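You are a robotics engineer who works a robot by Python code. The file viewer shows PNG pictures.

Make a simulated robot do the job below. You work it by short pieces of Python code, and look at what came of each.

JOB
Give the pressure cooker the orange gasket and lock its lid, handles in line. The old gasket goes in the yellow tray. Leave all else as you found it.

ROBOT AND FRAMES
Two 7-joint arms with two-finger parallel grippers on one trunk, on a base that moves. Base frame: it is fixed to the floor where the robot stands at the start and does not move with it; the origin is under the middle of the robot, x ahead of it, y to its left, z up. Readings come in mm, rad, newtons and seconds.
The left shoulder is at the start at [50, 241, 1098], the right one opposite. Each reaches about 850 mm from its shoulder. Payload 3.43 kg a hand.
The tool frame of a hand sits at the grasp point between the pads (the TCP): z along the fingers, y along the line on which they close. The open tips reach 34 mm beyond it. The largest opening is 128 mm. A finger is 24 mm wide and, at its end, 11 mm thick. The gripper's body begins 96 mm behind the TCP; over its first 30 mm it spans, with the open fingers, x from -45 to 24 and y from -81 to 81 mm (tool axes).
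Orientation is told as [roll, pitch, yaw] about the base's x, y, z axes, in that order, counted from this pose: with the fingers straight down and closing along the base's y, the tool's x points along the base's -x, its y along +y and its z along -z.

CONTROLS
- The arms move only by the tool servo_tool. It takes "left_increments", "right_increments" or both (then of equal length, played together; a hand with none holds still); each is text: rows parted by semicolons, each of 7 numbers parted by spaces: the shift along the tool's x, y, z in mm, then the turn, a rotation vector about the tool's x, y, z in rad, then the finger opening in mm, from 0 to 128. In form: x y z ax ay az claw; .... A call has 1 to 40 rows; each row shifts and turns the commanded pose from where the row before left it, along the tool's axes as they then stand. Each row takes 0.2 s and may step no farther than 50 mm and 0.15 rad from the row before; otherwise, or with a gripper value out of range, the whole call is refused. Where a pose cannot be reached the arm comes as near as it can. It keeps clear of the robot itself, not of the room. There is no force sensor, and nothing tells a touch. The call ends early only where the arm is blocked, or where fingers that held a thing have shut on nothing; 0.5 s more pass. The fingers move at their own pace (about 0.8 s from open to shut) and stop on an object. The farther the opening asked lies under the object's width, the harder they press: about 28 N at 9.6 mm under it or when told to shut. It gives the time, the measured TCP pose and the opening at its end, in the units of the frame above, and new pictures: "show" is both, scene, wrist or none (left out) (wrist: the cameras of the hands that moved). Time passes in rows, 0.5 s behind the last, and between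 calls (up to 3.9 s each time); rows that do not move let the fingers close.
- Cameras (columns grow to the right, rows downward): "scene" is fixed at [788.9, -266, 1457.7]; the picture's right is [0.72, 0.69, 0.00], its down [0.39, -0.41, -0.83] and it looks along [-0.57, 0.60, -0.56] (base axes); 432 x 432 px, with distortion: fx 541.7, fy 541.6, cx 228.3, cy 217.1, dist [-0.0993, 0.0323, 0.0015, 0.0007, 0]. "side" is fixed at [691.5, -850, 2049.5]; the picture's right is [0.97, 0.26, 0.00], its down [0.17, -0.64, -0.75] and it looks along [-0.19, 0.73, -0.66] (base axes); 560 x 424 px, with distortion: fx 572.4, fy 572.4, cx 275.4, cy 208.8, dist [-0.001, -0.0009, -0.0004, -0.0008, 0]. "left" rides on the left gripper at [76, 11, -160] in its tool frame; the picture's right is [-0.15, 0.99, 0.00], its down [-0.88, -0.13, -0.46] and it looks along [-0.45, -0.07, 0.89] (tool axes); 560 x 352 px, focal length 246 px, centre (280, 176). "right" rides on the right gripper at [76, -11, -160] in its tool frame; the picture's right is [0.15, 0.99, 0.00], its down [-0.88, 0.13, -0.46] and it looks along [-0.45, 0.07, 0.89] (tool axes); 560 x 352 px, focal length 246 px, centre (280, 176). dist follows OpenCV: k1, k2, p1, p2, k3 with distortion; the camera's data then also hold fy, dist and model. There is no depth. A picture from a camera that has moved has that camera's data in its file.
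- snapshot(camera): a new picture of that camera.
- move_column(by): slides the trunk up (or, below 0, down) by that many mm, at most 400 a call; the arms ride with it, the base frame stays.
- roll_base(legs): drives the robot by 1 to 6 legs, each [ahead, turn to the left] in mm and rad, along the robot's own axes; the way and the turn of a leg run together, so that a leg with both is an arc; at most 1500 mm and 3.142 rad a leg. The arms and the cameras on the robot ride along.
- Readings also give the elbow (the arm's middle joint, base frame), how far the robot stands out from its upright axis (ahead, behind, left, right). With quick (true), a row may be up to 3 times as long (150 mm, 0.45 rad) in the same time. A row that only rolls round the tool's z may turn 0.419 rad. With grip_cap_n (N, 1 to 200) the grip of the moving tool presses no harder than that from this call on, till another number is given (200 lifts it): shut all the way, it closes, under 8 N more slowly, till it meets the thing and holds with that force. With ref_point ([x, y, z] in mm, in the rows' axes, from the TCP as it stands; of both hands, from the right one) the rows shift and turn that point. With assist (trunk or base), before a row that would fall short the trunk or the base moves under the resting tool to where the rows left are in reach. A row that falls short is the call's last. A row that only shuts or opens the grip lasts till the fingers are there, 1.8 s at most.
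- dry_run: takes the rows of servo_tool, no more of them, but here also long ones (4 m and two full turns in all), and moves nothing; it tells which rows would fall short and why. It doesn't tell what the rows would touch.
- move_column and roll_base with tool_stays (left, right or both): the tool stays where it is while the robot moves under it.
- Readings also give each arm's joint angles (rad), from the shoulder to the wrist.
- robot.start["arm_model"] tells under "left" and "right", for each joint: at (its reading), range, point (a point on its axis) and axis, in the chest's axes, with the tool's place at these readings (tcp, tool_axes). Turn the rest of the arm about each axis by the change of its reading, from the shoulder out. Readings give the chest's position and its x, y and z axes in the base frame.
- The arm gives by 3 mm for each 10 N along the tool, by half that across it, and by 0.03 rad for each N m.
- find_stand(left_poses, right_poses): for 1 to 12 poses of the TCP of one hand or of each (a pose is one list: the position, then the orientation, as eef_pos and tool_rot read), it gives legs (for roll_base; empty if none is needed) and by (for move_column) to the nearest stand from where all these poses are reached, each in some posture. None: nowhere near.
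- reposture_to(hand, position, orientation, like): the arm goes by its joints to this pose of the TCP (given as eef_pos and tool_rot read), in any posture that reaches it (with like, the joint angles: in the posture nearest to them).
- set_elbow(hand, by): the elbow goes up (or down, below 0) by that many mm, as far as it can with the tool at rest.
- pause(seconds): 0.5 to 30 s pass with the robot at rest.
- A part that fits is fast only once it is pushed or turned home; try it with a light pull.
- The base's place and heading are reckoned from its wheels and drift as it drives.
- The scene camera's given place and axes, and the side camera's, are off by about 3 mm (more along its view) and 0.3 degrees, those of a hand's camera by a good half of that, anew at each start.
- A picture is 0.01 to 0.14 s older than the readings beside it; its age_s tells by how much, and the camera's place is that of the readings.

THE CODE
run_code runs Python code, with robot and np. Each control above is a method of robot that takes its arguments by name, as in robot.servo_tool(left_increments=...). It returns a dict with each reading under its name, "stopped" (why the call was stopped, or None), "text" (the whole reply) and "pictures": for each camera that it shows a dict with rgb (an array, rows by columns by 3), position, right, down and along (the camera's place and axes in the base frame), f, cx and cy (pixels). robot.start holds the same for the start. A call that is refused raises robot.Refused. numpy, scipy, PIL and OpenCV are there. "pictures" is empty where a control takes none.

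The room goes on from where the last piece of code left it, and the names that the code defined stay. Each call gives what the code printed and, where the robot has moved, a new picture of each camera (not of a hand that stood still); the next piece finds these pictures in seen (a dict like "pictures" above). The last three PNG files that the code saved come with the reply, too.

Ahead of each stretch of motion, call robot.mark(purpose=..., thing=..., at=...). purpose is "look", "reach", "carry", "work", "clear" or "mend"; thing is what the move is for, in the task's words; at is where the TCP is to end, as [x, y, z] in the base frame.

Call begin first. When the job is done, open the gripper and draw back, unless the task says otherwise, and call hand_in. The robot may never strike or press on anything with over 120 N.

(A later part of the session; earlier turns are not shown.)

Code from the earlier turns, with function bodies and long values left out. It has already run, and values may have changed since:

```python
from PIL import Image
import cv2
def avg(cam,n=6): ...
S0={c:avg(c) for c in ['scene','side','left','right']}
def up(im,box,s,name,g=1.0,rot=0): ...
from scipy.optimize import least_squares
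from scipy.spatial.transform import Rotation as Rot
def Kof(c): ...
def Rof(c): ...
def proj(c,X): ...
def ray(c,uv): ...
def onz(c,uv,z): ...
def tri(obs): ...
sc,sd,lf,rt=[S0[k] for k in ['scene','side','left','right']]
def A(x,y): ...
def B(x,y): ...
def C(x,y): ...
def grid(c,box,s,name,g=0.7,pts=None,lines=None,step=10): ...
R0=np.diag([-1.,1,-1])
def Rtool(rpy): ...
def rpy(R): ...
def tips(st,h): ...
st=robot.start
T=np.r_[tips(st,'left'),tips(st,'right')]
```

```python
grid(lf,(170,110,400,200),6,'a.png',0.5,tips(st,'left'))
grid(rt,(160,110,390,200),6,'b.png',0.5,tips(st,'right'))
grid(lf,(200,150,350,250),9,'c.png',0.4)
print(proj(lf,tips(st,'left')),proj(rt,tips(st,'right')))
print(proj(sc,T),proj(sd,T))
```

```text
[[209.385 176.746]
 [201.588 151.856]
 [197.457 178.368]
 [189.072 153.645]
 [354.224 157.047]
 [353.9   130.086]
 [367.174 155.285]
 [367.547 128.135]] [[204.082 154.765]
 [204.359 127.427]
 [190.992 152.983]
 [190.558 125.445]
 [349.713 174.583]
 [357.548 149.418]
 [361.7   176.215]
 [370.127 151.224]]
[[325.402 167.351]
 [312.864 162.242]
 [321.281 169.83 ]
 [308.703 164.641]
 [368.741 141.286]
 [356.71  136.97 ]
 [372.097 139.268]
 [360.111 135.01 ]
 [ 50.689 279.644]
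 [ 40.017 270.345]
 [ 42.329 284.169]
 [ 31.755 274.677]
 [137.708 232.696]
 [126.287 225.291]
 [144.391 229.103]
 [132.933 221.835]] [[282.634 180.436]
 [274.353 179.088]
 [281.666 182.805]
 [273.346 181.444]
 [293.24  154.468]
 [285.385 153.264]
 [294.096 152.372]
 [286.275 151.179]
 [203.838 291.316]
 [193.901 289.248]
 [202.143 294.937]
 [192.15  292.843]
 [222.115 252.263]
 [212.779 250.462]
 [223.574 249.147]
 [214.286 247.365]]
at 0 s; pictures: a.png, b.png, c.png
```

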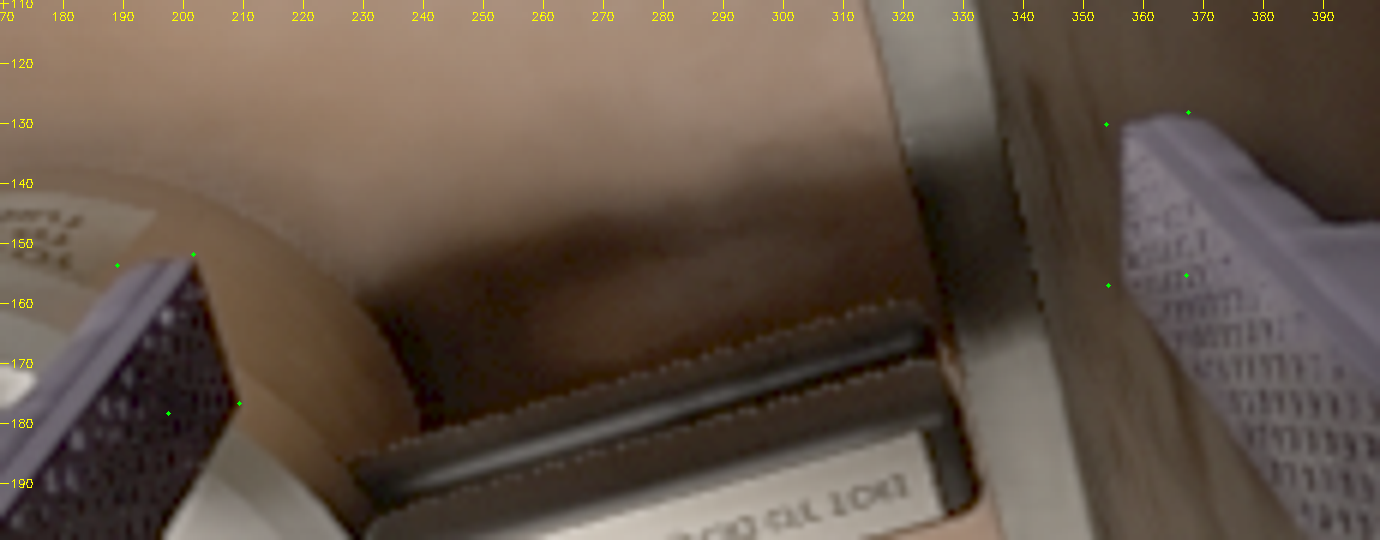

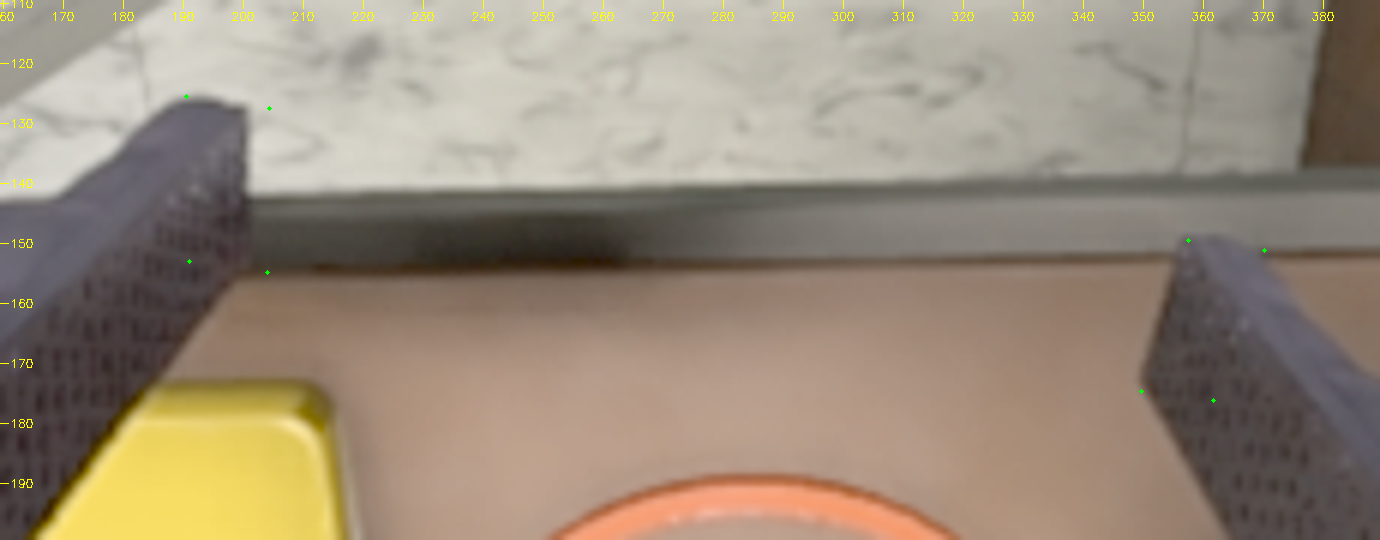

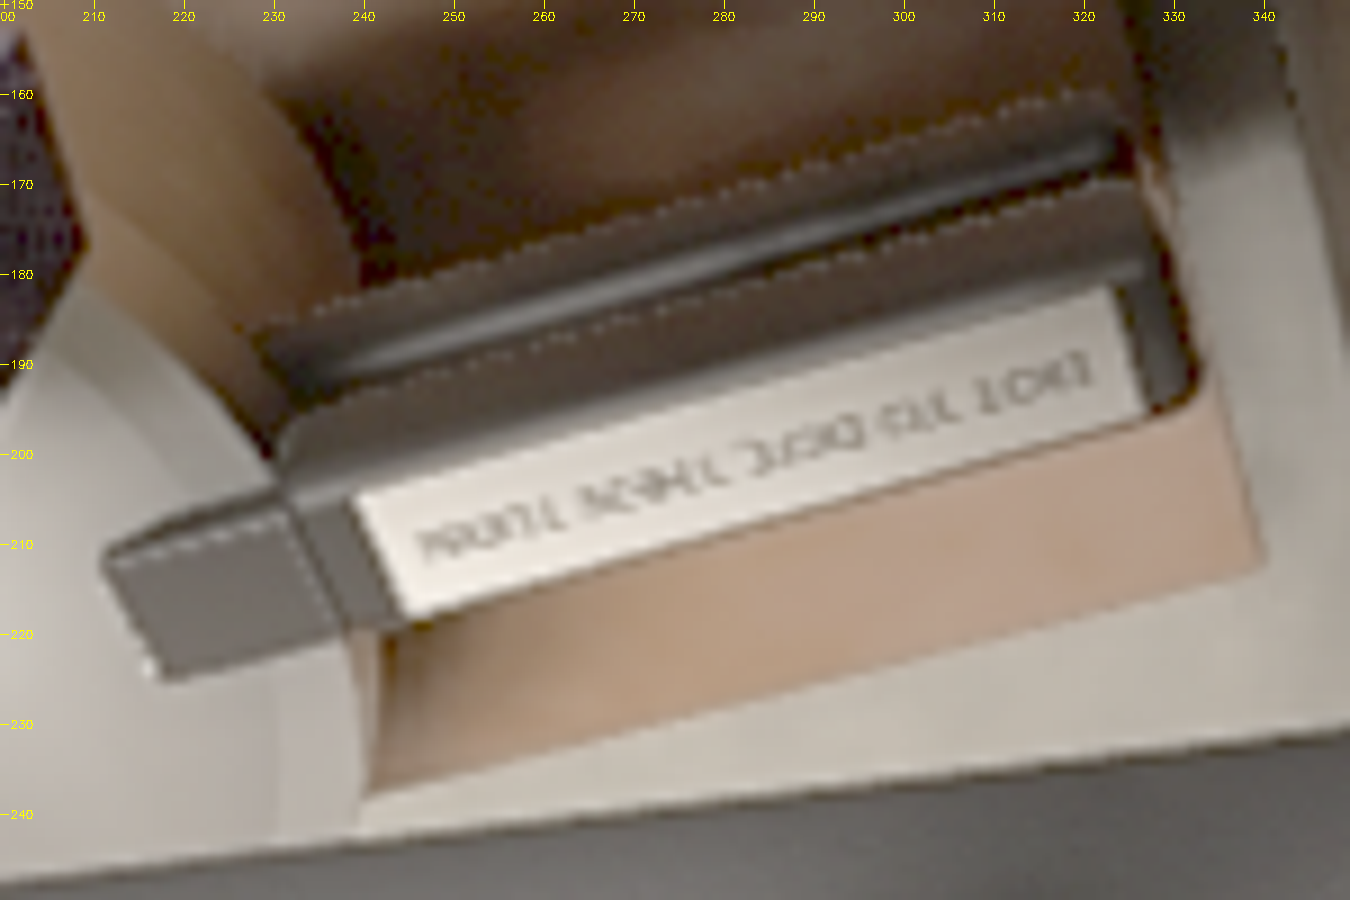

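```python
from scipy.ndimage import map_coordinates,gaussian_filter
def corr(c,p):
    d=dict(c);R=Rof(c);R2=Rot.from_rotvec(p[3:6]).as_matrix()@R
    d['position']=c['position']+R.T@p[:3];d['right'],d['down'],d['along']=R2;return d
def rays(c,UV):
    p=cv2.undistortPoints(np.array(UV,float).reshape(-1,1,2),Kof(c),np.array(c.get('dist',np.zeros(5)),float))[:,0]
    return np.c_[p,np.ones(len(p))]@Rof(c)
def onzs(c,UV,z):
    d=rays(c,UV);return c['position']+d*((z-c['position'][2])/d[:,2])[:,None]
def circ(cx,cy,z,r,n=90,a0=0,a1=360):
    a=np.radians(np.linspace(a0,a1,n));return np.c_[cx+r*np.cos(a),cy+r*np.sin(a),np.full(n,z)]
def orange(c):
    im=c['rgb'].astype(float);return im[...,0]-im[...,1]*1.3
def contour(c,thr=45):
    m=cv2.resize(orange(c),None,fx=4,fy=4,interpolation=cv2.INTER_CUBIC)>thr
    cs,_=cv2.findContours(m.astype(np.uint8),cv2.RETR_LIST,cv2.CHAIN_APPROX_NONE)
    return np.concatenate([(x[::12,0]+.5)/4-.5 for x in cs if len(x)>300])
G={k:contour(S0[k]) for k in S0}
def tp(h,s,t,x):
    p=np.array(st[h+'_eef_pos']);R=Rtool(st[h+'_tool_rot']);return p+R@[x*.98,s*(65.2 if t==0 else 74.5),33.5]
known=[('left',tp('left',-1,0,-12),(209.3,176.3)),('left',tp('left',-1,0,12),(201.8,152.3)),('left',tp('left',1,0,-12),(356.5,156)),('left',tp('left',1,0,12),(356.5,130.3)),
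('right',tp('right',-1,0,-12),(201,153.5)),('right',tp('right',-1,0,12),(200.7,127.3)),('right',tp('right',1,0,-12),(349.7,173)),('right',tp('right',1,0,12),(356.7,149)),
('scene',tp('left',-1,1,12),(313.3,160.5)),('scene',tp('left',-1,0,-12),(329.5,163.3)),('scene',tp('left',1,0,12),(361.5,133)),('scene',tp('left',1,1,-12),(376.5,135.5)),
('scene',tp('right',-1,0,-12),(51.5,276.5)),('scene',tp('right',-1,1,-12),(43.5,280.5)),('scene',tp('right',1,0,-12),(140.3,229)),('scene',tp('right',1,0,12),(129.3,221.5)),
('side',tp('left',-1,1,-12),(280.8,181.3)),('side',tp('left',-1,1,12),(272,180.2)),('side',tp('left',1,0,-12),(292.5,152.8)),('side',tp('left',1,0,12),(284,151.6)),
('side',tp('right',-1,1,-12),(201,293.7)),('side',tp('right',-1,1,12),(191,291.7)),('side',tp('right',1,0,-12),(221,250.7)),('side',tp('right',1,0,12),(211.5,249))]
ties=[[('scene',A(848,466)),('side',B(545,300))],[('scene',A(510,272)),('side',B(388,270))],[('scene',A(410,503)),('side',B(379,396))],
[('scene',A(625,217)),('side',B(378,199)),('left',(239.1,204.5))],[('scene',A(688,237)),('side',B(416,201)),('left',(244.5,218.2))],
[('scene',A(747,70)),('side',B(388,83)),('left',(323,181.4))],[('scene',A(803,86)),('side',B(424,85)),('left',(326.8,195.5))],
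[('scene',A(571,274)),('left',(211.3,212))],[('scene',A(640,296)),('left',(217.3,225.5))],
[('side',B(174,218)),('left',(299.8,55.5)),('right',(558.5,147.7))],[('side',B(623,241)),('left',(340.3,212.3))],[('side',B(156,200)),('left',(315.5,38.5)),('scene',A(380,225))]]
names=['scene','side','left','right']
def res(x,detail=False):
    cs={k:corr(S0[k],x[6*i:6*i+6]) for i,k in enumerate(names)};r=[]
    for i,k in enumerate(names):
        s=1 if i<2 else .6
        r.append(x[6*i:6*i+6]/(s*np.array([2.5,2.5,4,.004,.004,.004])))
    rk=np.array([proj(cs[k],X)[0]-uv for k,X,uv in known]);r.append(rk.ravel()/.7)
    rt_=[]
    for j,t in enumerate(ties):
        X=x[30+3*j:33+3*j]
        for k,uv in t: rt_.append(proj(cs[k],X)[0]-uv)
    r.append(np.ravel(rt_)/.5)
    gx,gy,gz,ro,ri,h=x[24:30]
    for k in names:
        a=np.hypot(*(onzs(cs[k],G[k],gz)[:,:2]-[gx,gy]).T);b=np.hypot(*(onzs(cs[k],G[k],gz-h)[:,:2]-[gx,gy]).T)
        eo=np.minimum(a,b)-ro;ei=np.maximum(a,b)-ri;e=np.where(abs(eo)<abs(ei),eo,ei);r.append(np.clip(e,-4,4)/4 if detail!='raw' else e/10)
        if detail is True:print(k,np.median(abs(e)))
    if detail is True: print(rk.round(1).tolist(),np.round(rt_,1).tolist())
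    return np.concatenate(r)
x0=np.r_[np.zeros(24),[530,40,868,104,92,2],np.ravel([tri([(S0[k],uv) for k,uv in t])[0] for t in ties])]
s=least_squares(lambda x:res(x,'raw'),x0,loss='soft_l1',x_scale='jac');s=least_squares(res,s.x,loss='soft_l1',x_scale='jac');x=s.x;res(x,True)
print(x[:24].reshape(4,6),x[24:30],x[30:].reshape(-1,3))
CAL={k:x[6*i:6*i+6].copy() for i,k in enumerate(names)}
C0={k:corr(S0[k],CAL[k]) for k in names}
```

```text
scene 1.0860620943332577
side 1.5089140195414856
left 1.9891298290985873
right 4.354606979815003
[[0.0, 0.3], [-0.1, -0.1], [0.0, 0.6], [-0.2, -0.1], [-0.1, 0.6], [0.1, -0.1], [0.0, 0.2], [0.5, -0.6], [-0.1, 0.2], [-0.3, 0.4], [0.0, -0.1], [-0.2, -0.1], [-0.6, 0.5], [0.2, 0.4], [0.4, -0.3], [0.1, -0.0], [-0.4, 0.1], [0.2, -0.2], [-0.4, 0.1], [0.4, 0.1], [-0.5, -0.3], [-0.2, -0.3], [-0.3, -0.1], [0.1, -0.2]] [[0.0, -0.0], [-0.1, 0.1], [0.0, -0.0], [-0.0, 0.0], [-0.0, 0.0], [0.0, -0.0], [-0.2, 0.1], [0.1, -0.1], [0.1, 0.1], [-0.1, 0.1], [-0.1, -0.1], [0.1, 0.1], [-0.0, -0.0], [0.0, 0.0], [-0.0, -0.0], [0.3, 0.0], [-0.5, -0.1], [-0.1, -0.0], [0.3, -0.0], [-0.2, -0.2], [-0.1, 0.0], [0.1, 0.1], [-0.0, 0.2], [0.0, -0.3], [-0.0, 0.5], [-0.3, 0.3], [0.1, 0.2], [0.3, 0.0], [-0.1, -0.1], [0.1, -0.0]]
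[[-2.443  3.086  8.958  0.002  0.003 -0.   ]
 [ 0.627 -1.242  0.707  0.003 -0.002  0.002]
 [-1.364  0.703 -0.815 -0.002 -0.002  0.   ]
 [ 1.472  0.833 -0.432  0.001  0.001 -0.007]] [547.822  34.618 864.999 100.382  96.218 -12.622] [[ 565.597  321.01   983.721]
 [ 488.793  257.157 1043.946]
 [ 496.404  209.129  998.803]
 [ 460.06   372.453  992.015]
 [ 480.764  374.962  993.046]
 [ 442.552  477.302  992.223]
 [ 462.246  480.411  992.8  ]
 [ 465.37   335.356  992.332]
 [ 486.678  337.945  993.386]
 [ 309.003  474.534  857.38 ]
 [ 588.275  521.818  860.909]
 [ 291.111  499.384  848.585]]
at 0 s; pictures: none, as the robot has not moved
```

```python
def showuv(c,box,s,name,UV,g=.6):
    a=(255*(c['rgb']/255.)**g).astype(np.uint8)
    a=np.array(Image.fromarray(a).crop(box).resize((int((box[2]-box[0])*s),int((box[3]-box[1])*s)),Image.BICUBIC))
    for uv in UV: cv2.circle(a,(int(round((uv[0]+.5-box[0])*s)),int(round((uv[1]+.5-box[1])*s))),2,(0,255,0),-1)
    Image.fromarray(a).save(name)
showuv(sc,(170,355,360,432),7,'a.png',G['scene'])
showuv(lf,(20,125,260,270),6,'b.png',G['left'])
showuv(rt,(220,170,530,280),5,'c.png',G['right'])
print({k:(len(v),v.min(0),v.max(0)) for k,v in G.items()})
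```

```text
{'scene': (131, array([182.375, 369.875]), array([343.125, 431.375])), 'side': (128, array([269.375, 292.375]), array([346.875, 356.125])), 'left': (83, array([ 34.125, 180.375]), array([ 87.625, 259.625])), 'right': (119, array([ -0.375, 188.875]), array([335.625, 262.625]))}
at 0 s; pictures: a.png, b.png, c.png
```

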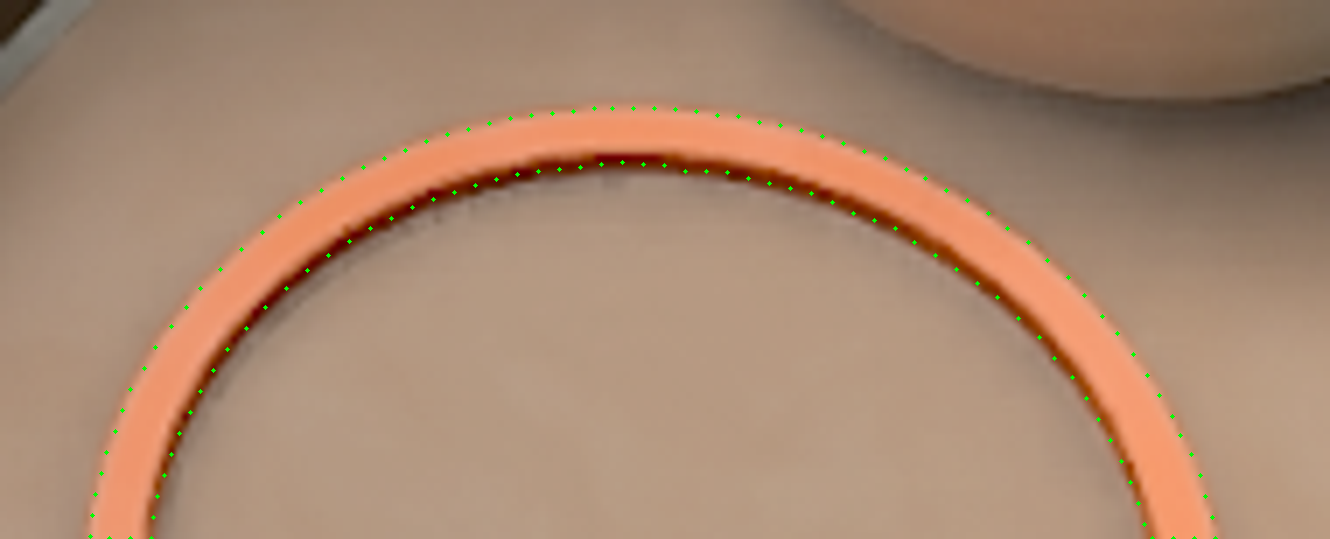

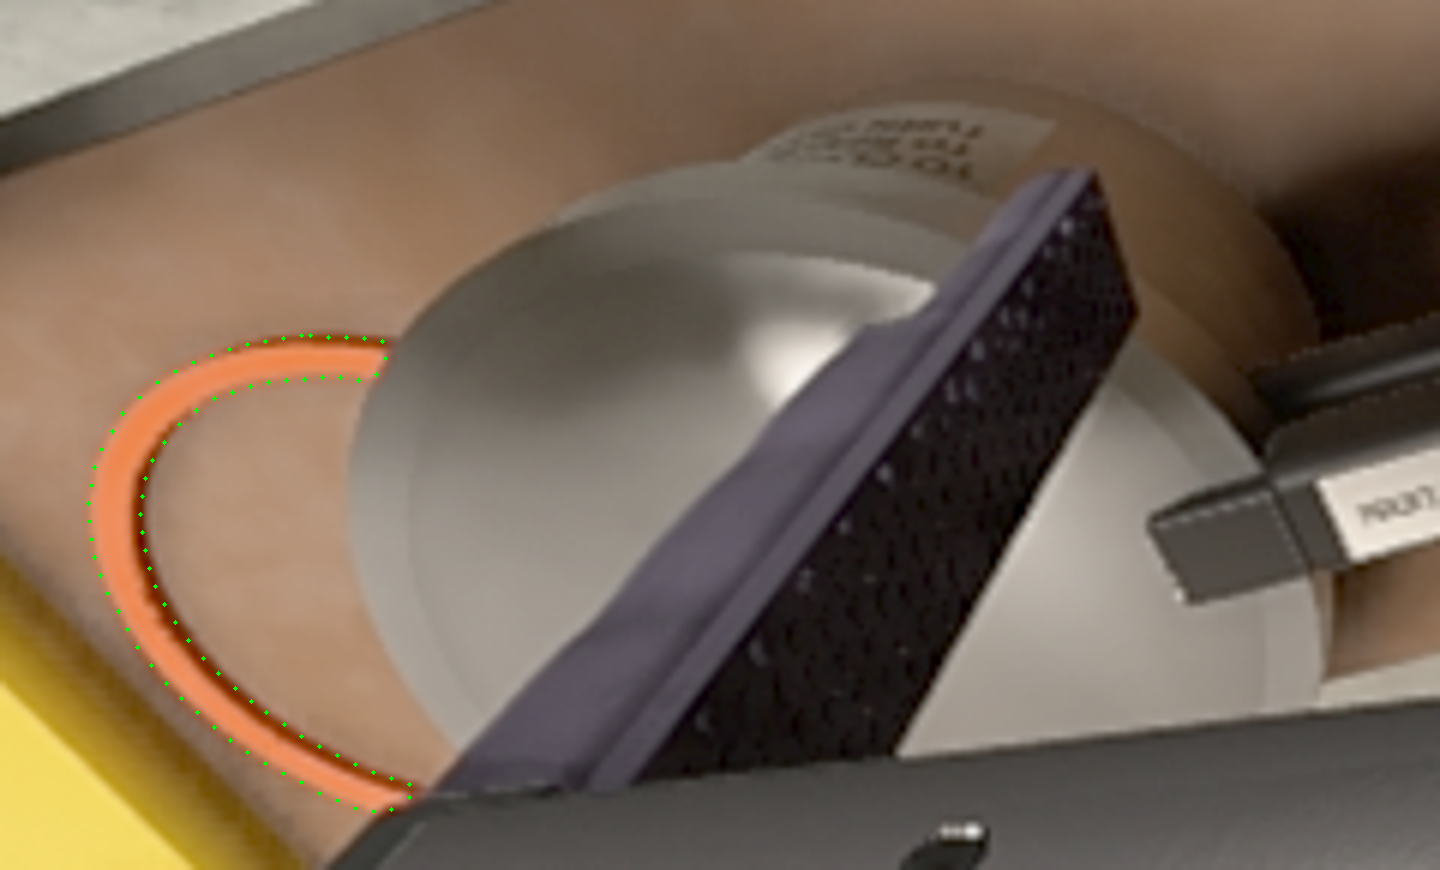

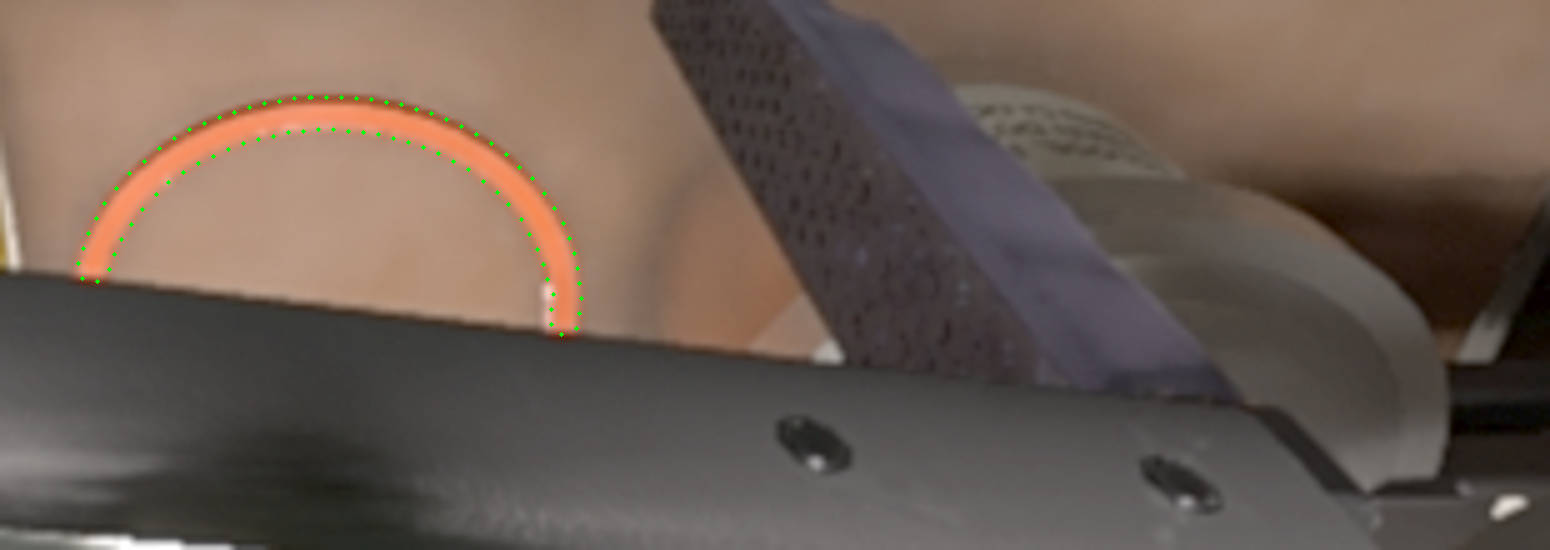

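```python
G['right']=G['right'][(G['right'][:,0]>200)];G['scene']=G['scene'][G['scene'][:,1]<430]
def Z(box,s): return lambda L:np.array([(box[0]+x/s-.5,box[1]+y/s-.5) for x,y in L])
rimT={'left':Z((20,125),6)([(350,470),(365,395),(400,338),(470,275),(540,232),(700,192),(850,203),(950,232),(365,590),(410,690),(450,745),(1140,345),(1220,415),(1318,600),(1320,680)]),
'scene':Z((240,170),5)([(99,450),(125,365),(200,293),(320,243),(450,234),(750,323),(830,400),(880,520),(840,620),(740,690),(540,724),(350,690),(200,610),(120,525)]),
'side':Z((230,160),5)([(190,350),(220,285),(300,235),(480,243),(550,290),(581,370),(540,445),(460,485),(375,492),(290,472),(215,415)]),
'right':Z((220,170),5)([(1450,410),(1435,340),(1390,283),(1300,232),(1200,215),(1445,460)])}
rimB={'scene':Z((240,170),5)([(540,785),(350,752),(200,672),(700,762),(800,708),(850,650)]),'left':Z((20,125),6)([(700,161),(620,180),(850,168)]),
'right':Z((220,170),5)([(1100,177),(1200,181),(1280,205)]),'side':Z((230,160),5)([(380,522),(460,512),(300,505)])}
base={'scene':Z((240,170),5)([(480,997),(600,980),(700,920),(350,975),(250,925)]),'left':Z((20,125),6)([(980,76),(1100,95),(1200,150),(1270,220),(1310,300)])}
def res2(x,detail=False):
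    r=[res(x[:-7],detail if detail else 'raw')]
    cs={k:corr(S0[k],x[6*i:6*i+6]) for i,k in enumerate(names)}
    px,py,zt,zb,R,rb,zm=x[-7:]
    for D,z,rr,w in((rimT,zt,R,1),(rimB,zb,R,1),(base,zm+3,rb,.4)):
        for k in D:
            e=np.hypot(*(onzs(cs[k],D[k],z)[:,:2]-[px,py]).T)-rr;r.append(e*w)
            if detail:print(k,e.round(1))
    X=x[30:-7].reshape(-1,3)
    r.append([X[0,2]-zt,X[1,0]-px,X[1,1]-py,X[9,2]-zm,X[10,2]-zm,(x[26]-x[29]-zm)*2])
    return np.concatenate(r)
x1=np.r_[x[:24],[547,34,866,106,94,6],x[30:],[488,257,984,965,112,96,860]]
s=least_squares(res2,x1,loss='soft_l1',x_scale='jac');x1=s.x;res2(x1,True)
print(x1[:24].reshape(4,6),x1[24:30],x1[30:-7].reshape(-1,3),x1[-7:])
CAL={k:x1[6*i:6*i+6].copy() for i,k in enumerate(names)}
C0={k:corr(S0[k],CAL[k]) for k in names}
```

```text
scene 0.5484682460683246
side 0.7114871123046385
left 0.7568176558949773
right 0.455012802326749
[[-0.1, 0.2], [-0.2, -0.2], [0.1, 0.6], [-0.0, -0.2], [-0.1, 0.4], [0.1, -0.2], [-0.2, 0.1], [0.3, -0.6], [-0.1, 0.2], [-0.3, 0.4], [0.2, -0.1], [-0.1, -0.1], [-0.6, 0.4], [0.2, 0.3], [0.4, -0.3], [0.1, -0.1], [-0.4, 0.1], [0.3, -0.1], [-0.4, 0.2], [0.4, 0.2], [-0.0, -0.3], [0.2, -0.4], [0.0, -0.1], [0.4, -0.2]] [[-0.0, 0.0], [0.1, -0.1], [0.1, 0.1], [0.1, -0.1], [-0.1, 0.1], [0.1, -0.2], [-0.2, 0.1], [0.2, -0.1], [0.1, 0.0], [-0.1, 0.1], [-0.1, -0.2], [0.1, 0.1], [-0.0, -0.0], [0.0, 0.1], [0.0, 0.0], [0.3, 0.0], [-0.5, -0.1], [-0.1, -0.0], [0.3, -0.0], [-0.2, -0.2], [-0.1, 0.0], [0.1, 0.1], [0.1, -0.1], [-0.3, -0.3], [0.2, 1.2], [-0.4, 0.1], [0.1, 0.2], [0.5, 0.2], [-0.1, -0.2], [0.1, -0.1]]
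left [-0.2  0.3 -0.1 -0.8 -0.   1.1  1.1  0.6 -0.5  0.3  0.8 -1.3 -0.2  0.3 -0.4]
scene [ 1.  -0.6 -1.1  0.8  0.1  0.2 -1.5 -0.  -0.   0.2  0.2  0.   0.   1.5]
side [ 0.1 -1.3 -0.2 -0.1 -0.2 -0.3 -0.4 -0.2 -0.5 -0.7 -1.5]
right [ 0.1 -0.3 -0.4  0.8  1.4  1.4]
scene [ 0.2 -0.3 -0.4  0.7  0.7  1.1]
left [ 0.5  0.7 -1.5]
right [-0.2 -0.4 -0.6]
side [ 0.8 -0.4 -0.1]
scene [-0.7 -0.5 -0.4 -0.8 -1. ]
left [ 0.3  1.7  1.4  0.9 -0.7]
[[-2.338  1.794  8.709  0.004  0.003  0.001]
 [ 0.701  0.114 -1.568  0.002 -0.002 -0.   ]
 [-1.246  0.631 -0.468 -0.001 -0.001  0.001]
 [ 1.201  0.893 -0.566  0.001 -0.001 -0.007]] [545.015  43.457 871.143  97.365  89.188   9.197] [[ 565.821  320.602  984.349]
 [ 488.929  257.294 1044.101]
 [ 495.988  210.048  998.11 ]
 [ 460.067  372.496  992.113]
 [ 480.759  375.017  993.154]
 [ 442.532  477.214  992.343]
 [ 462.198  480.328  992.926]
 [ 465.405  335.451  992.452]
 [ 486.689  338.06   993.53 ]
 [ 309.187  473.685  860.086]
 [ 587.982  521.441  861.525]
 [ 291.344  499.149  848.582]] [489.45  257.521 984.36  963.484 105.703  90.709 861.701]
at 0 s; pictures: none, as the robot has not moved
```

```python
sc,sd,lf,rt=[C0[k] for k in names]
PC=np.array([489.4,257.5]);HA=99.55;ZM=861.
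def er(a): return np.array([np.cos(np.radians(a)),np.sin(np.radians(a)),0])
def uvz(X): X=np.atleast_2d(X)-[*PC,0];return np.c_[X@er(HA-90),X@er(HA),X[:,2]].round(1)
print('wall floor',uvz(onzs(rt,[(398.5,0),(380,112),(376.5,136)],0)),uvz(onzs(lf,[(279,0),(291.5,43)],0)),uvz(onzs(sd,[(215,346.5),(232,347.5)],0)))
def onu(c,uv,u):
    d=ray(c,uv);n=er(HA-90);t=(u-(c['position']-[*PC,0])@n)/(d@n);return uvz(c['position']+t*d)
for nm,uv in [('lidh bottom',(280,181.5)),('lidh top side',(280,190)),('poth top',(280,178)),('poth bottom',(280,171.5)),('lidh end',(327,175)),('lidh start',(230.5,200)),('poth end',(324.5,165)),('poth start',(228,188))]:
    print(nm,onu(lf,uv,-12),onu(lf,uv,-14))
print('tray rim',tri([(sd,B(103,968)),(rt,(212,179.5))]),tri([(sd,B(580,1005)),(lf,(69,274))]))
print(onzs(sd,[B(103,968),B(580,1005),B(50,1318),B(582,1318)],886),onzs(rt,[(212,179.5),(76,184)],886))
AM=robot.start['arm_model']
def fk(h,q,chest=np.array([0,0,1098.])):
    m=AM[h];R=np.eye(3);t=np.zeros(3);pts=[]
    for i in range(7):
        p=np.array(m['point'][i]);a=np.array(m['axis'][i]);a=a/np.linalg.norm(a);pts.append(R@p+t+chest)
        Ri=Rot.from_rotvec(a*(q[i]-m['at'][i])).as_matrix();t=R@(p-Ri@p)+t;R=R@Ri
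    return R@np.array(m['tcp'])+t+chest,R@np.array(m['tool_axes']).T,np.array(pts)
CMD={h:[np.array(st[h+'_eef_pos'],float),Rtool(st[h+'_tool_rot']),128.] for h in('left','right')}
def Rz(a): return Rot.from_euler('z',a,degrees=True).as_matrix()
def Rh(xdir,tilt=0,roll=0):
    # tool x toward azimuth xdir; tilt>0: wrist leans toward xdir
    return Rz(xdir-180)@R0@Rot.from_euler('y',-tilt,degrees=True).as_matrix()@Rot.from_euler('x',roll,degrees=True).as_matrix()
def torows(h,poses,start=None):
    p,R,o=start or CMD[h];rows=[]
    for p2,R2,o2 in poses:
        rows.append(' '.join('%.4f'%v for v in [*(R.T@(p2-p)),*Rot.from_matrix(R.T@R2).as_rotvec(),o2]));p,R=p2,R2
    return '; '.join(rows)
def lidpose(a,r,z,tilt,o): return [np.r_[PC,z]+r*er(a),Rh(a,tilt),o]
print(Rh(180,20))
for tilt in(0,15):
    W=[lidpose(HA,125,1060,tilt,60),lidpose(HA,125,1002,tilt,60),lidpose(HA+30,125,1002,tilt,60),lidpose(HA+60,125,1002,tilt,60),lidpose(HA+60,125,1080,tilt,60)]
    W.append([W[-1][0]+[60,140,20],W[-1][1],60])
    print(robot.dry_run(left_increments=torows('left',W))['text'])
```

```text
wall floor [[-476.8  281.3    0. ]
 [ -12.5  278.3    0. ]
 [ 113.1  279.9    0. ]] [[-337.   274.6    0. ]
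 [-169.7  279.1    0. ]] [[-367.4  284.     0. ]
 [-294.7  285.5    0. ]]
lidh bottom [[-12.  172.1 966.5]] [[-14.  172.7 970.4]]
lidh top side [[-12.  172.  988.4]] [[-14.  172.7 992. ]]
poth top [[-12.  172.1 956.7]] [[-14.  172.7 960.7]]
poth bottom [[-12.  172.1 936.9]] [[-14.  172.8 941.2]]
lidh end [[-12.  231.2 984. ]] [[-14.  231.  987.6]]
lidh start [[-12.  105.  978.5]] [[-14.  106.6 982.2]]
poth end [[-12.  232.8 956.1]] [[-14.  232.6 960.1]]
poth start [[-12.   94.  941.4]] [[-14.   95.7 945.7]]
tray rim (array([432.6, -96.2, 889.6]), [array([-0.1,  0.1]), array([0.1, 0.2])]) (array([653.3, -52.6, 878.5]), [array([-1.3,  0.4]), array([1. , 1.2])])
[[ 432.023  -93.488  886.   ]
 [ 656.262  -55.822  886.   ]
 [ 460.871 -269.838  886.   ]
 [ 683.195 -211.443  886.   ]] [[ 434.276  -97.214  886.   ]
 [ 474.375 -322.136  886.   ]]
[[-0.94   0.     0.342]
 [ 0.     1.     0.   ]
 [-0.342  0.    -0.94 ]]
left hand would fall short: row 1, 2, 3, 4, 5, 6 (row 1: the arm would meet the robot's body; short by 69.0 mm and 0.873 rad; another posture of the arm reaches the last pose; with assist the robot looks for a place from which the rows are in reach)
left hand would fall short: row 3, 4, 5 (row 3: the arm would meet the robot's body; short by 44.0 mm and 0.367 rad; another posture of the arm reaches the last pose; with assist the robot looks for a place from which the rows are in reach)
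at 0 s; pictures: scene, side
```

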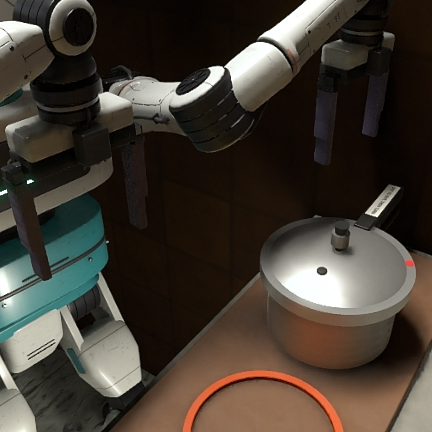

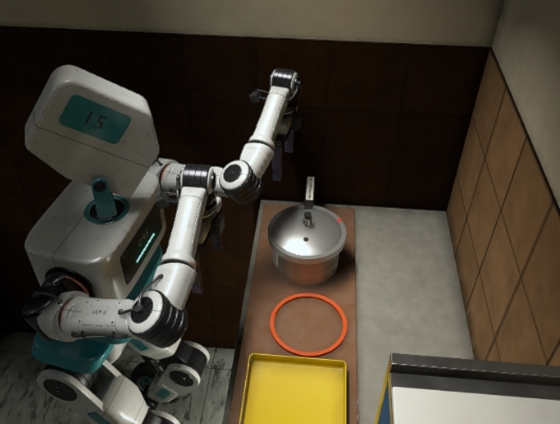

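```python
d=robot.dry_run(left_increments=torows('left',[lidpose(HA,125,1060,10,60)]));print({k:v for k,v in d.items() if k!='pictures'})
def iks(h,p,R,cz=1098.,n=60,seed=0):
    rg=np.array(AM[h]['range']);rs=np.random.RandomState(seed);out=[];ch=np.array([0,0,cz])
    for _ in range(n):
        q0=rg[:,0]+rs.rand(7)*(rg[:,1]-rg[:,0])
        def f(q):
            a,b,_=fk(h,q,ch);return np.r_[(a-p)/200,Rot.from_matrix(b.T@R).as_rotvec()]
        s=least_squares(f,q0,bounds=(rg[:,0],rg[:,1]),max_nfev=40)
        if s.cost<1e-6: out.append(np.r_[s.x,fk(h,s.x,ch)[2][3]])
    return np.array(out)
for cz in(1098,1220):
  for a in(HA,HA+60):
    p,R,_=lidpose(a,125,1002,0,0);o=iks('left',p,R,cz,40);o=o[np.argsort(o[:,8])];print(cz,a);print(np.c_[o,uvz(o[:,7:])[:,1]][::2].round(2))
grid(sc,(100,0,432,330),3.5,'a.png',0.35,step=20)
grid(sd,(180,30,500,230),4,'b.png',0.35,step=20)
```

```text
{'stopped': None, 'text': 'every row is in reach', 'every row is in reach': ''}
1098 99.55
[[   1.6    -0.4     1.16    1.55    1.55    1.99    0.57  342.21  137.23 1115.14  -94.2 ]
 [   1.6    -0.4     1.16    1.55    1.55    1.99    0.57  342.28  137.37 1114.82  -94.1 ]
 [   1.6    -0.4     1.15    1.55   -1.59   -2.     -2.57  342.6   138.04 1113.25  -93.4 ]
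 [   2.5    -0.16    2.48    1.55    0.53    1.18    1.03  246.33  203.65 1335.75  -12.8 ]
 [  -0.45    2.56    0.17    1.55   -0.64    1.23    1.88  181.92  408.69 1323.79  200.1 ]
 [  -0.47    2.5     0.24    1.55   -0.71    1.26    1.93  180.74  422.21 1313.81  213.6 ]
 [  -0.63    2.26    0.64    1.55    2.11   -1.48   -1.03  183.29  473.72 1254.81  264.  ]
 [   1.96    1.07   -1.66    1.55   -1.38    1.82    2.24  205.34  502.86 1159.78  289.1 ]]
1098 159.55
[[  -0.18    2.57    0.19    2.03    2.47   -1.13    0.08  115.17  406.84 1352.46  209.4 ]
 [  -0.32    2.26    0.49    2.03    2.2    -1.37    0.32  130.94  473.41 1287.6   272.4 ]
 [  -0.39    2.19    0.61    2.03    2.14   -1.44    0.37  137.36  486.47 1267.21  284.2 ]
 [   1.77    1.15   -1.32    2.03    1.85   -1.92    0.58  190.8   515.91 1131.56  304.4 ]]
1220 99.55
[[   1.23   -0.4     1.07    1.66   -1.27   -1.95   -2.52  329.04  136.21 1132.81  -93.  ]
 [   2.02   -0.39    2.11    1.66    1.17    1.21    0.66  319.2   139.44 1336.91  -88.2 ]
 [   1.18   -0.37    0.99    1.66    1.93    2.      0.64  327.06  144.02 1118.59  -85.  ]
 [   2.29   -0.14    2.53    1.66    0.71    0.91    0.91  293.1   208.17 1410.5   -16.1 ]
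 [  -0.67    2.52    0.14    1.66    2.4    -0.93   -1.19  222.79  419.44 1406.57  203.9 ]
 [  -0.7     2.39    0.29    1.66    2.22   -1.02   -1.09  214.3   447.86 1383.47  233.4 ]
 [  -0.97    2.12    0.81    1.66    1.86   -1.32   -0.92  200.71  498.54 1306.49  285.6 ]
 [   1.14    1.06   -0.93    1.66    1.38   -1.84   -0.9   205.28  503.55 1161.05  289.8 ]
 [   1.38    1.12   -1.27    1.66   -1.64    1.71    2.26  201.06  511.54 1197.35  298.4 ]]
1220 159.55
[[  -0.46    2.56    0.13    2.14    2.24   -0.77    0.23  182.88  408.72 1445.2   200.  ]
 [  -0.49    2.42    0.24    2.14    2.08   -0.89    0.35  177.96  443.2  1418.12  234.8 ]
 [  -0.7     2.11    0.59    2.14    1.83   -1.21    0.49  171.62  500.79 1339.31  292.6 ]
 [   0.86    1.06   -0.66    2.14    1.42   -1.96    0.54  182.6   505.8  1126.09  295.8 ]
 [   0.92    1.09   -0.73    2.14    1.45   -1.92    0.54  181.07  510.47 1137.97  300.6 ]]
at 0 s; pictures: scene, side, a.png, b.png
```

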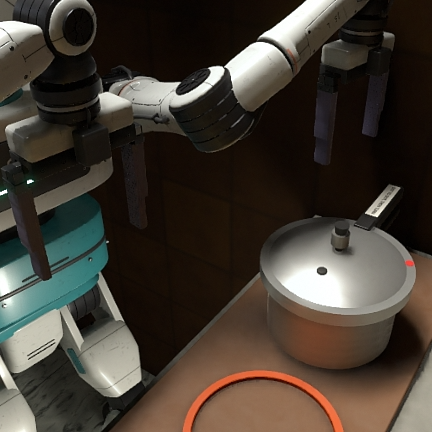

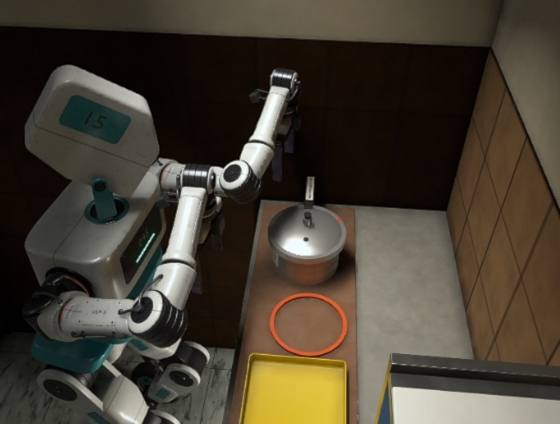

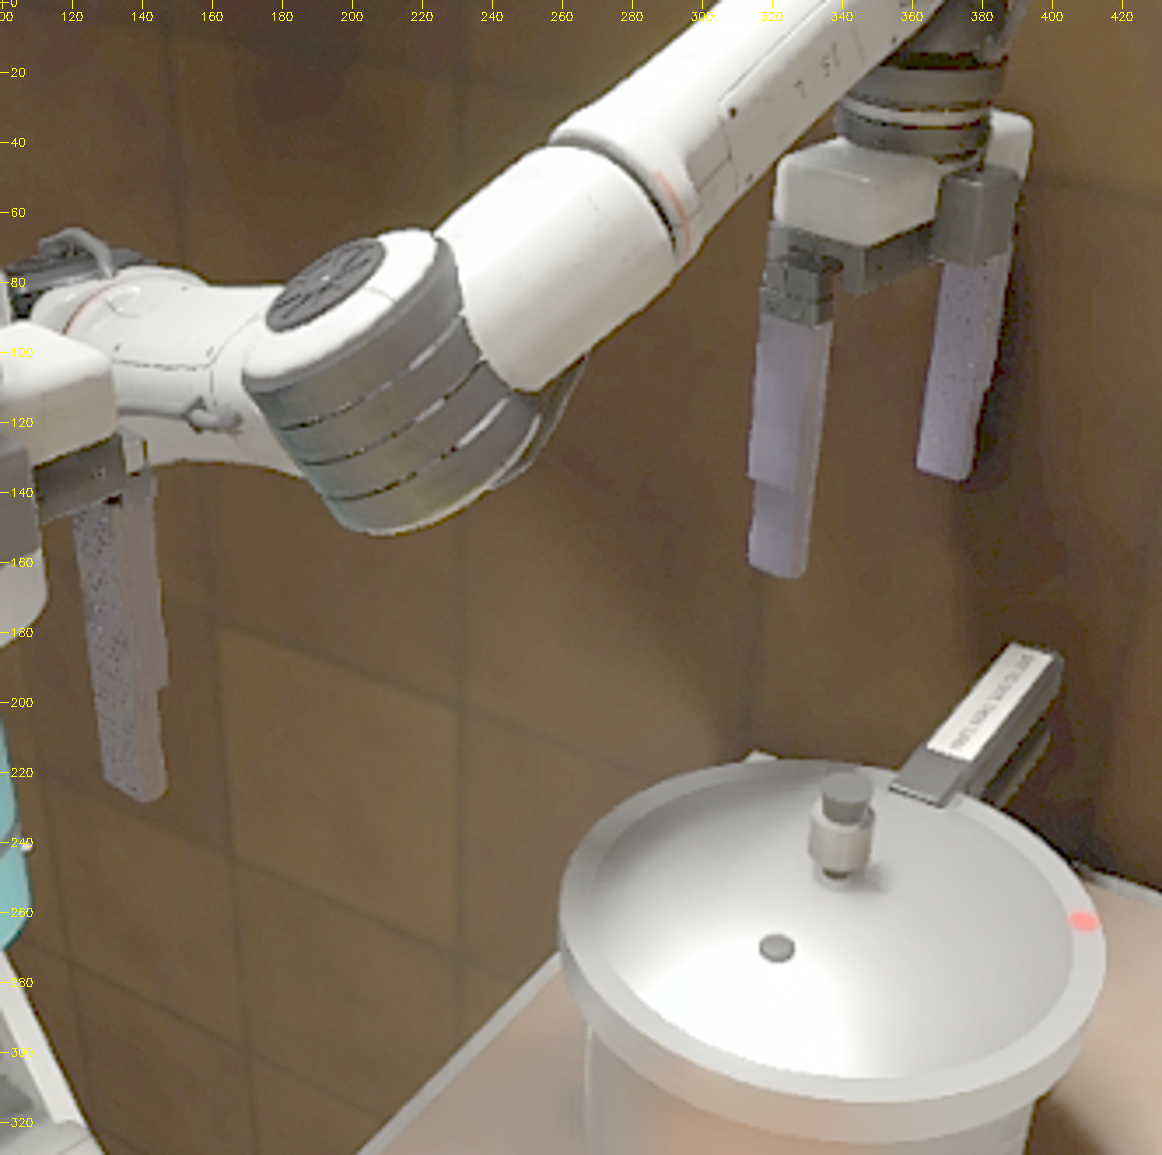

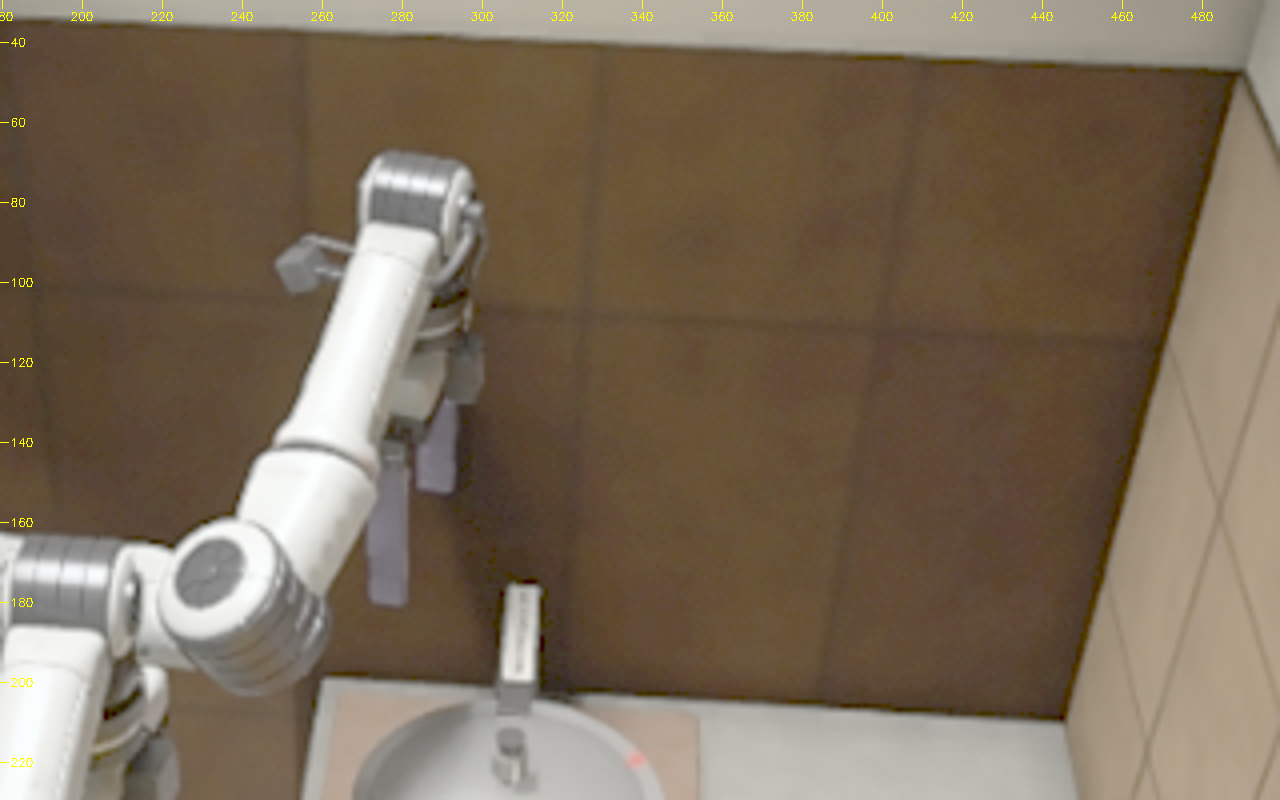

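```python
def ik3(h,p,R,q0,th,cz,fix=(2,2.45)):
    p=Rz(-th)@p;R=Rz(-th)@R;ch=np.array([0,0,cz])
    def f(q):
        a,b,_=fk(h,q,ch);return np.r_[(a-p)/200,Rot.from_matrix(b.T@R).as_rotvec(),q[fix[0]]-fix[1]]
    s=least_squares(f,q0);return s.x,s.cost,fk(h,s.x,ch)[2][3]
for th in(0,-6,-9,-12):
  for cz in(1098,1200):
    for tilt in (0,8):
      q=np.array([2.3,-.14,2.5,1.6,.7,.9,.9])
      for a in(HA,HA+30,HA+60):
        p,R,_=lidpose(a,125,1002,tilt,0);q,c,e=ik3('left',p,R,q,th,cz)
      sh=Rz(th)@[50,-241,cz];w=np.r_[PC,1270]+93*er(228)
      print(th,cz,tilt,q.round(2),e.round(0),'right dist',np.linalg.norm(w-sh).round())
print(max(np.linalg.norm(fk('right',[1,0,0,q4,0,0,0])[2][5]-fk('right',[1,0,0,q4,0,0,0])[2][1]) for q4 in np.linspace(.035,.5,20)))
```

```text
0 1098 0 [ 2.69 -0.55  2.45  2.03  0.76  1.19  1.9 ] [ 182.   90. 1335.] right dist 597.0
0 1098 8 [ 2.76 -0.53  2.45  2.13  0.87  1.11  1.78] [ 166.   95. 1346.] right dist 597.0
0 1200 0 [ 2.43 -0.58  2.45  2.13  1.06  1.    1.7 ] [ 236.   82. 1391.] right dist 576.0
0 1200 8 [ 2.47 -0.55  2.45  2.24  1.24  0.95  1.51] [ 230.   89. 1402.] right dist 576.0
-6 1098 0 [ 2.78 -0.42  2.45  2.11  0.62  1.09  1.96] [ 165.  127. 1363.] right dist 616.0
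-6 1098 8 [ 2.87 -0.39  2.45  2.21  0.71  0.99  1.85] [ 144.  136. 1375.] right dist 616.0
-6 1200 0 [ 2.5  -0.43  2.45  2.22  0.98  0.88  1.7 ] [ 234.  124. 1421.] right dist 596.0
-6 1200 8 [ 2.56 -0.38  2.45  2.32  1.15  0.8   1.49] [ 224.  138. 1436.] right dist 596.0
-9 1098 0 [ 2.84 -0.34  2.45  2.15  0.53  1.03  2.02] [ 152.  149. 1376.] right dist 625.0
-9 1098 8 [ 2.94 -0.3   2.45  2.24  0.6   0.92  1.92] [ 126.  161. 1388.] right dist 625.0
-9 1200 0 [ 2.55 -0.34  2.45  2.26  0.91  0.8   1.72] [ 228.  151. 1438.] right dist 605.0
-9 1200 8 [ 2.62 -0.27  2.45  2.36  1.08  0.71  1.51] [ 213.  170. 1455.] right dist 605.0
-12 1098 0 [ 2.91 -0.26  2.45  2.19  0.42  0.98  2.09] [ 134.  173. 1389.] right dist 634.0
-12 1098 8 [ 3.02 -0.21  2.45  2.28  0.45  0.86  2.03] [ 101.  189. 1400.] right dist 634.0
-12 1200 0 [ 2.61 -0.23  2.45  2.3   0.81  0.72  1.77] [ 217.  182. 1455.] right dist 614.0
-12 1200 8 [ 2.71 -0.14  2.45  2.39  0.95  0.59  1.57] [ 194.  209. 1474.] right dist 614.0
611.3665100438111
at 0 s; pictures: none, as the robot has not moved
```

```python
robot.mark(purpose="reach",thing="lid handle of the pressure cooker",at=[441,371,1085])
r=robot.roll_base(legs=[[0,-0.157]]);print(r['text'])
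if r['stopped'] is None:
    r=robot.move_column(by=110,tool_stays='both');print(r['text'])
```

```text
t: 1.3
left_eef_pos: [443.0, 369.0, 1086.8]
left_tool_rot: [-0.001, -0.001, -0.163]
left_opening: 128.2
left_joint angles: [1.848, -0.295, 1.168, 1.66, 1.23, 2.011, 1.646]
left_elbow: [360.9, 112.1, 1188.9]
right_eef_pos: [300.5, -54.0, 1085.7]
right_tool_rot: [0.0, 0.0, -0.162]
right_opening: 127.9
right_joint angles: [1.991, 0.215, -1.248, 1.784, -1.059, 1.854, -1.429]
right_elbow: [274.8, -337.8, 1227.8]
trunk travel left (down, up): [-269.0, 132.0]
robot x, y, heading: [-1.6, -0.9, -0.165]
stands out: [422.0, 280.0, 516.0, 346.0]
chest position: [0.5, 0.1, 1098.6]
chest axes: [[0.9868, -0.1617, 0.0], [0.1617, 0.9868, 0.0002], [0.0, -0.0002, 1.0]]
t: 3.0
left_eef_pos: [443.2, 369.0, 1086.4]
left_tool_rot: [-0.001, -0.001, -0.163]
left_opening: 128.2
left_joint angles: [1.733, -0.34, 1.234, 1.791, 1.323, 1.913, 1.621]
left_elbow: [366.4, 98.8, 1218.9]
left hand out of reach, approached as far as the arm can: row 1
right_eef_pos: [300.3, -53.9, 1085.3]
right_tool_rot: [0.0, 0.0, -0.163]
right_opening: 127.9
right_joint angles: [1.887, 0.241, -1.332, 1.918, -1.168, 1.747, -1.391]
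right_elbow: [285.0, -346.1, 1262.2]
trunk travel left (down, up): [-334.0, 67.0]
robot x, y, heading: [-1.6, -0.9, -0.165]
stands out: [422.0, 280.0, 516.0, 353.0]
chest position: [0.2, 0.3, 1161.6]
chest axes: [[0.9868, -0.1621, 0.0], [0.1621, 0.9868, 0.0], [0.0, 0.0, 1.0]]
at 3 s; pictures: scene, right, left, side
```

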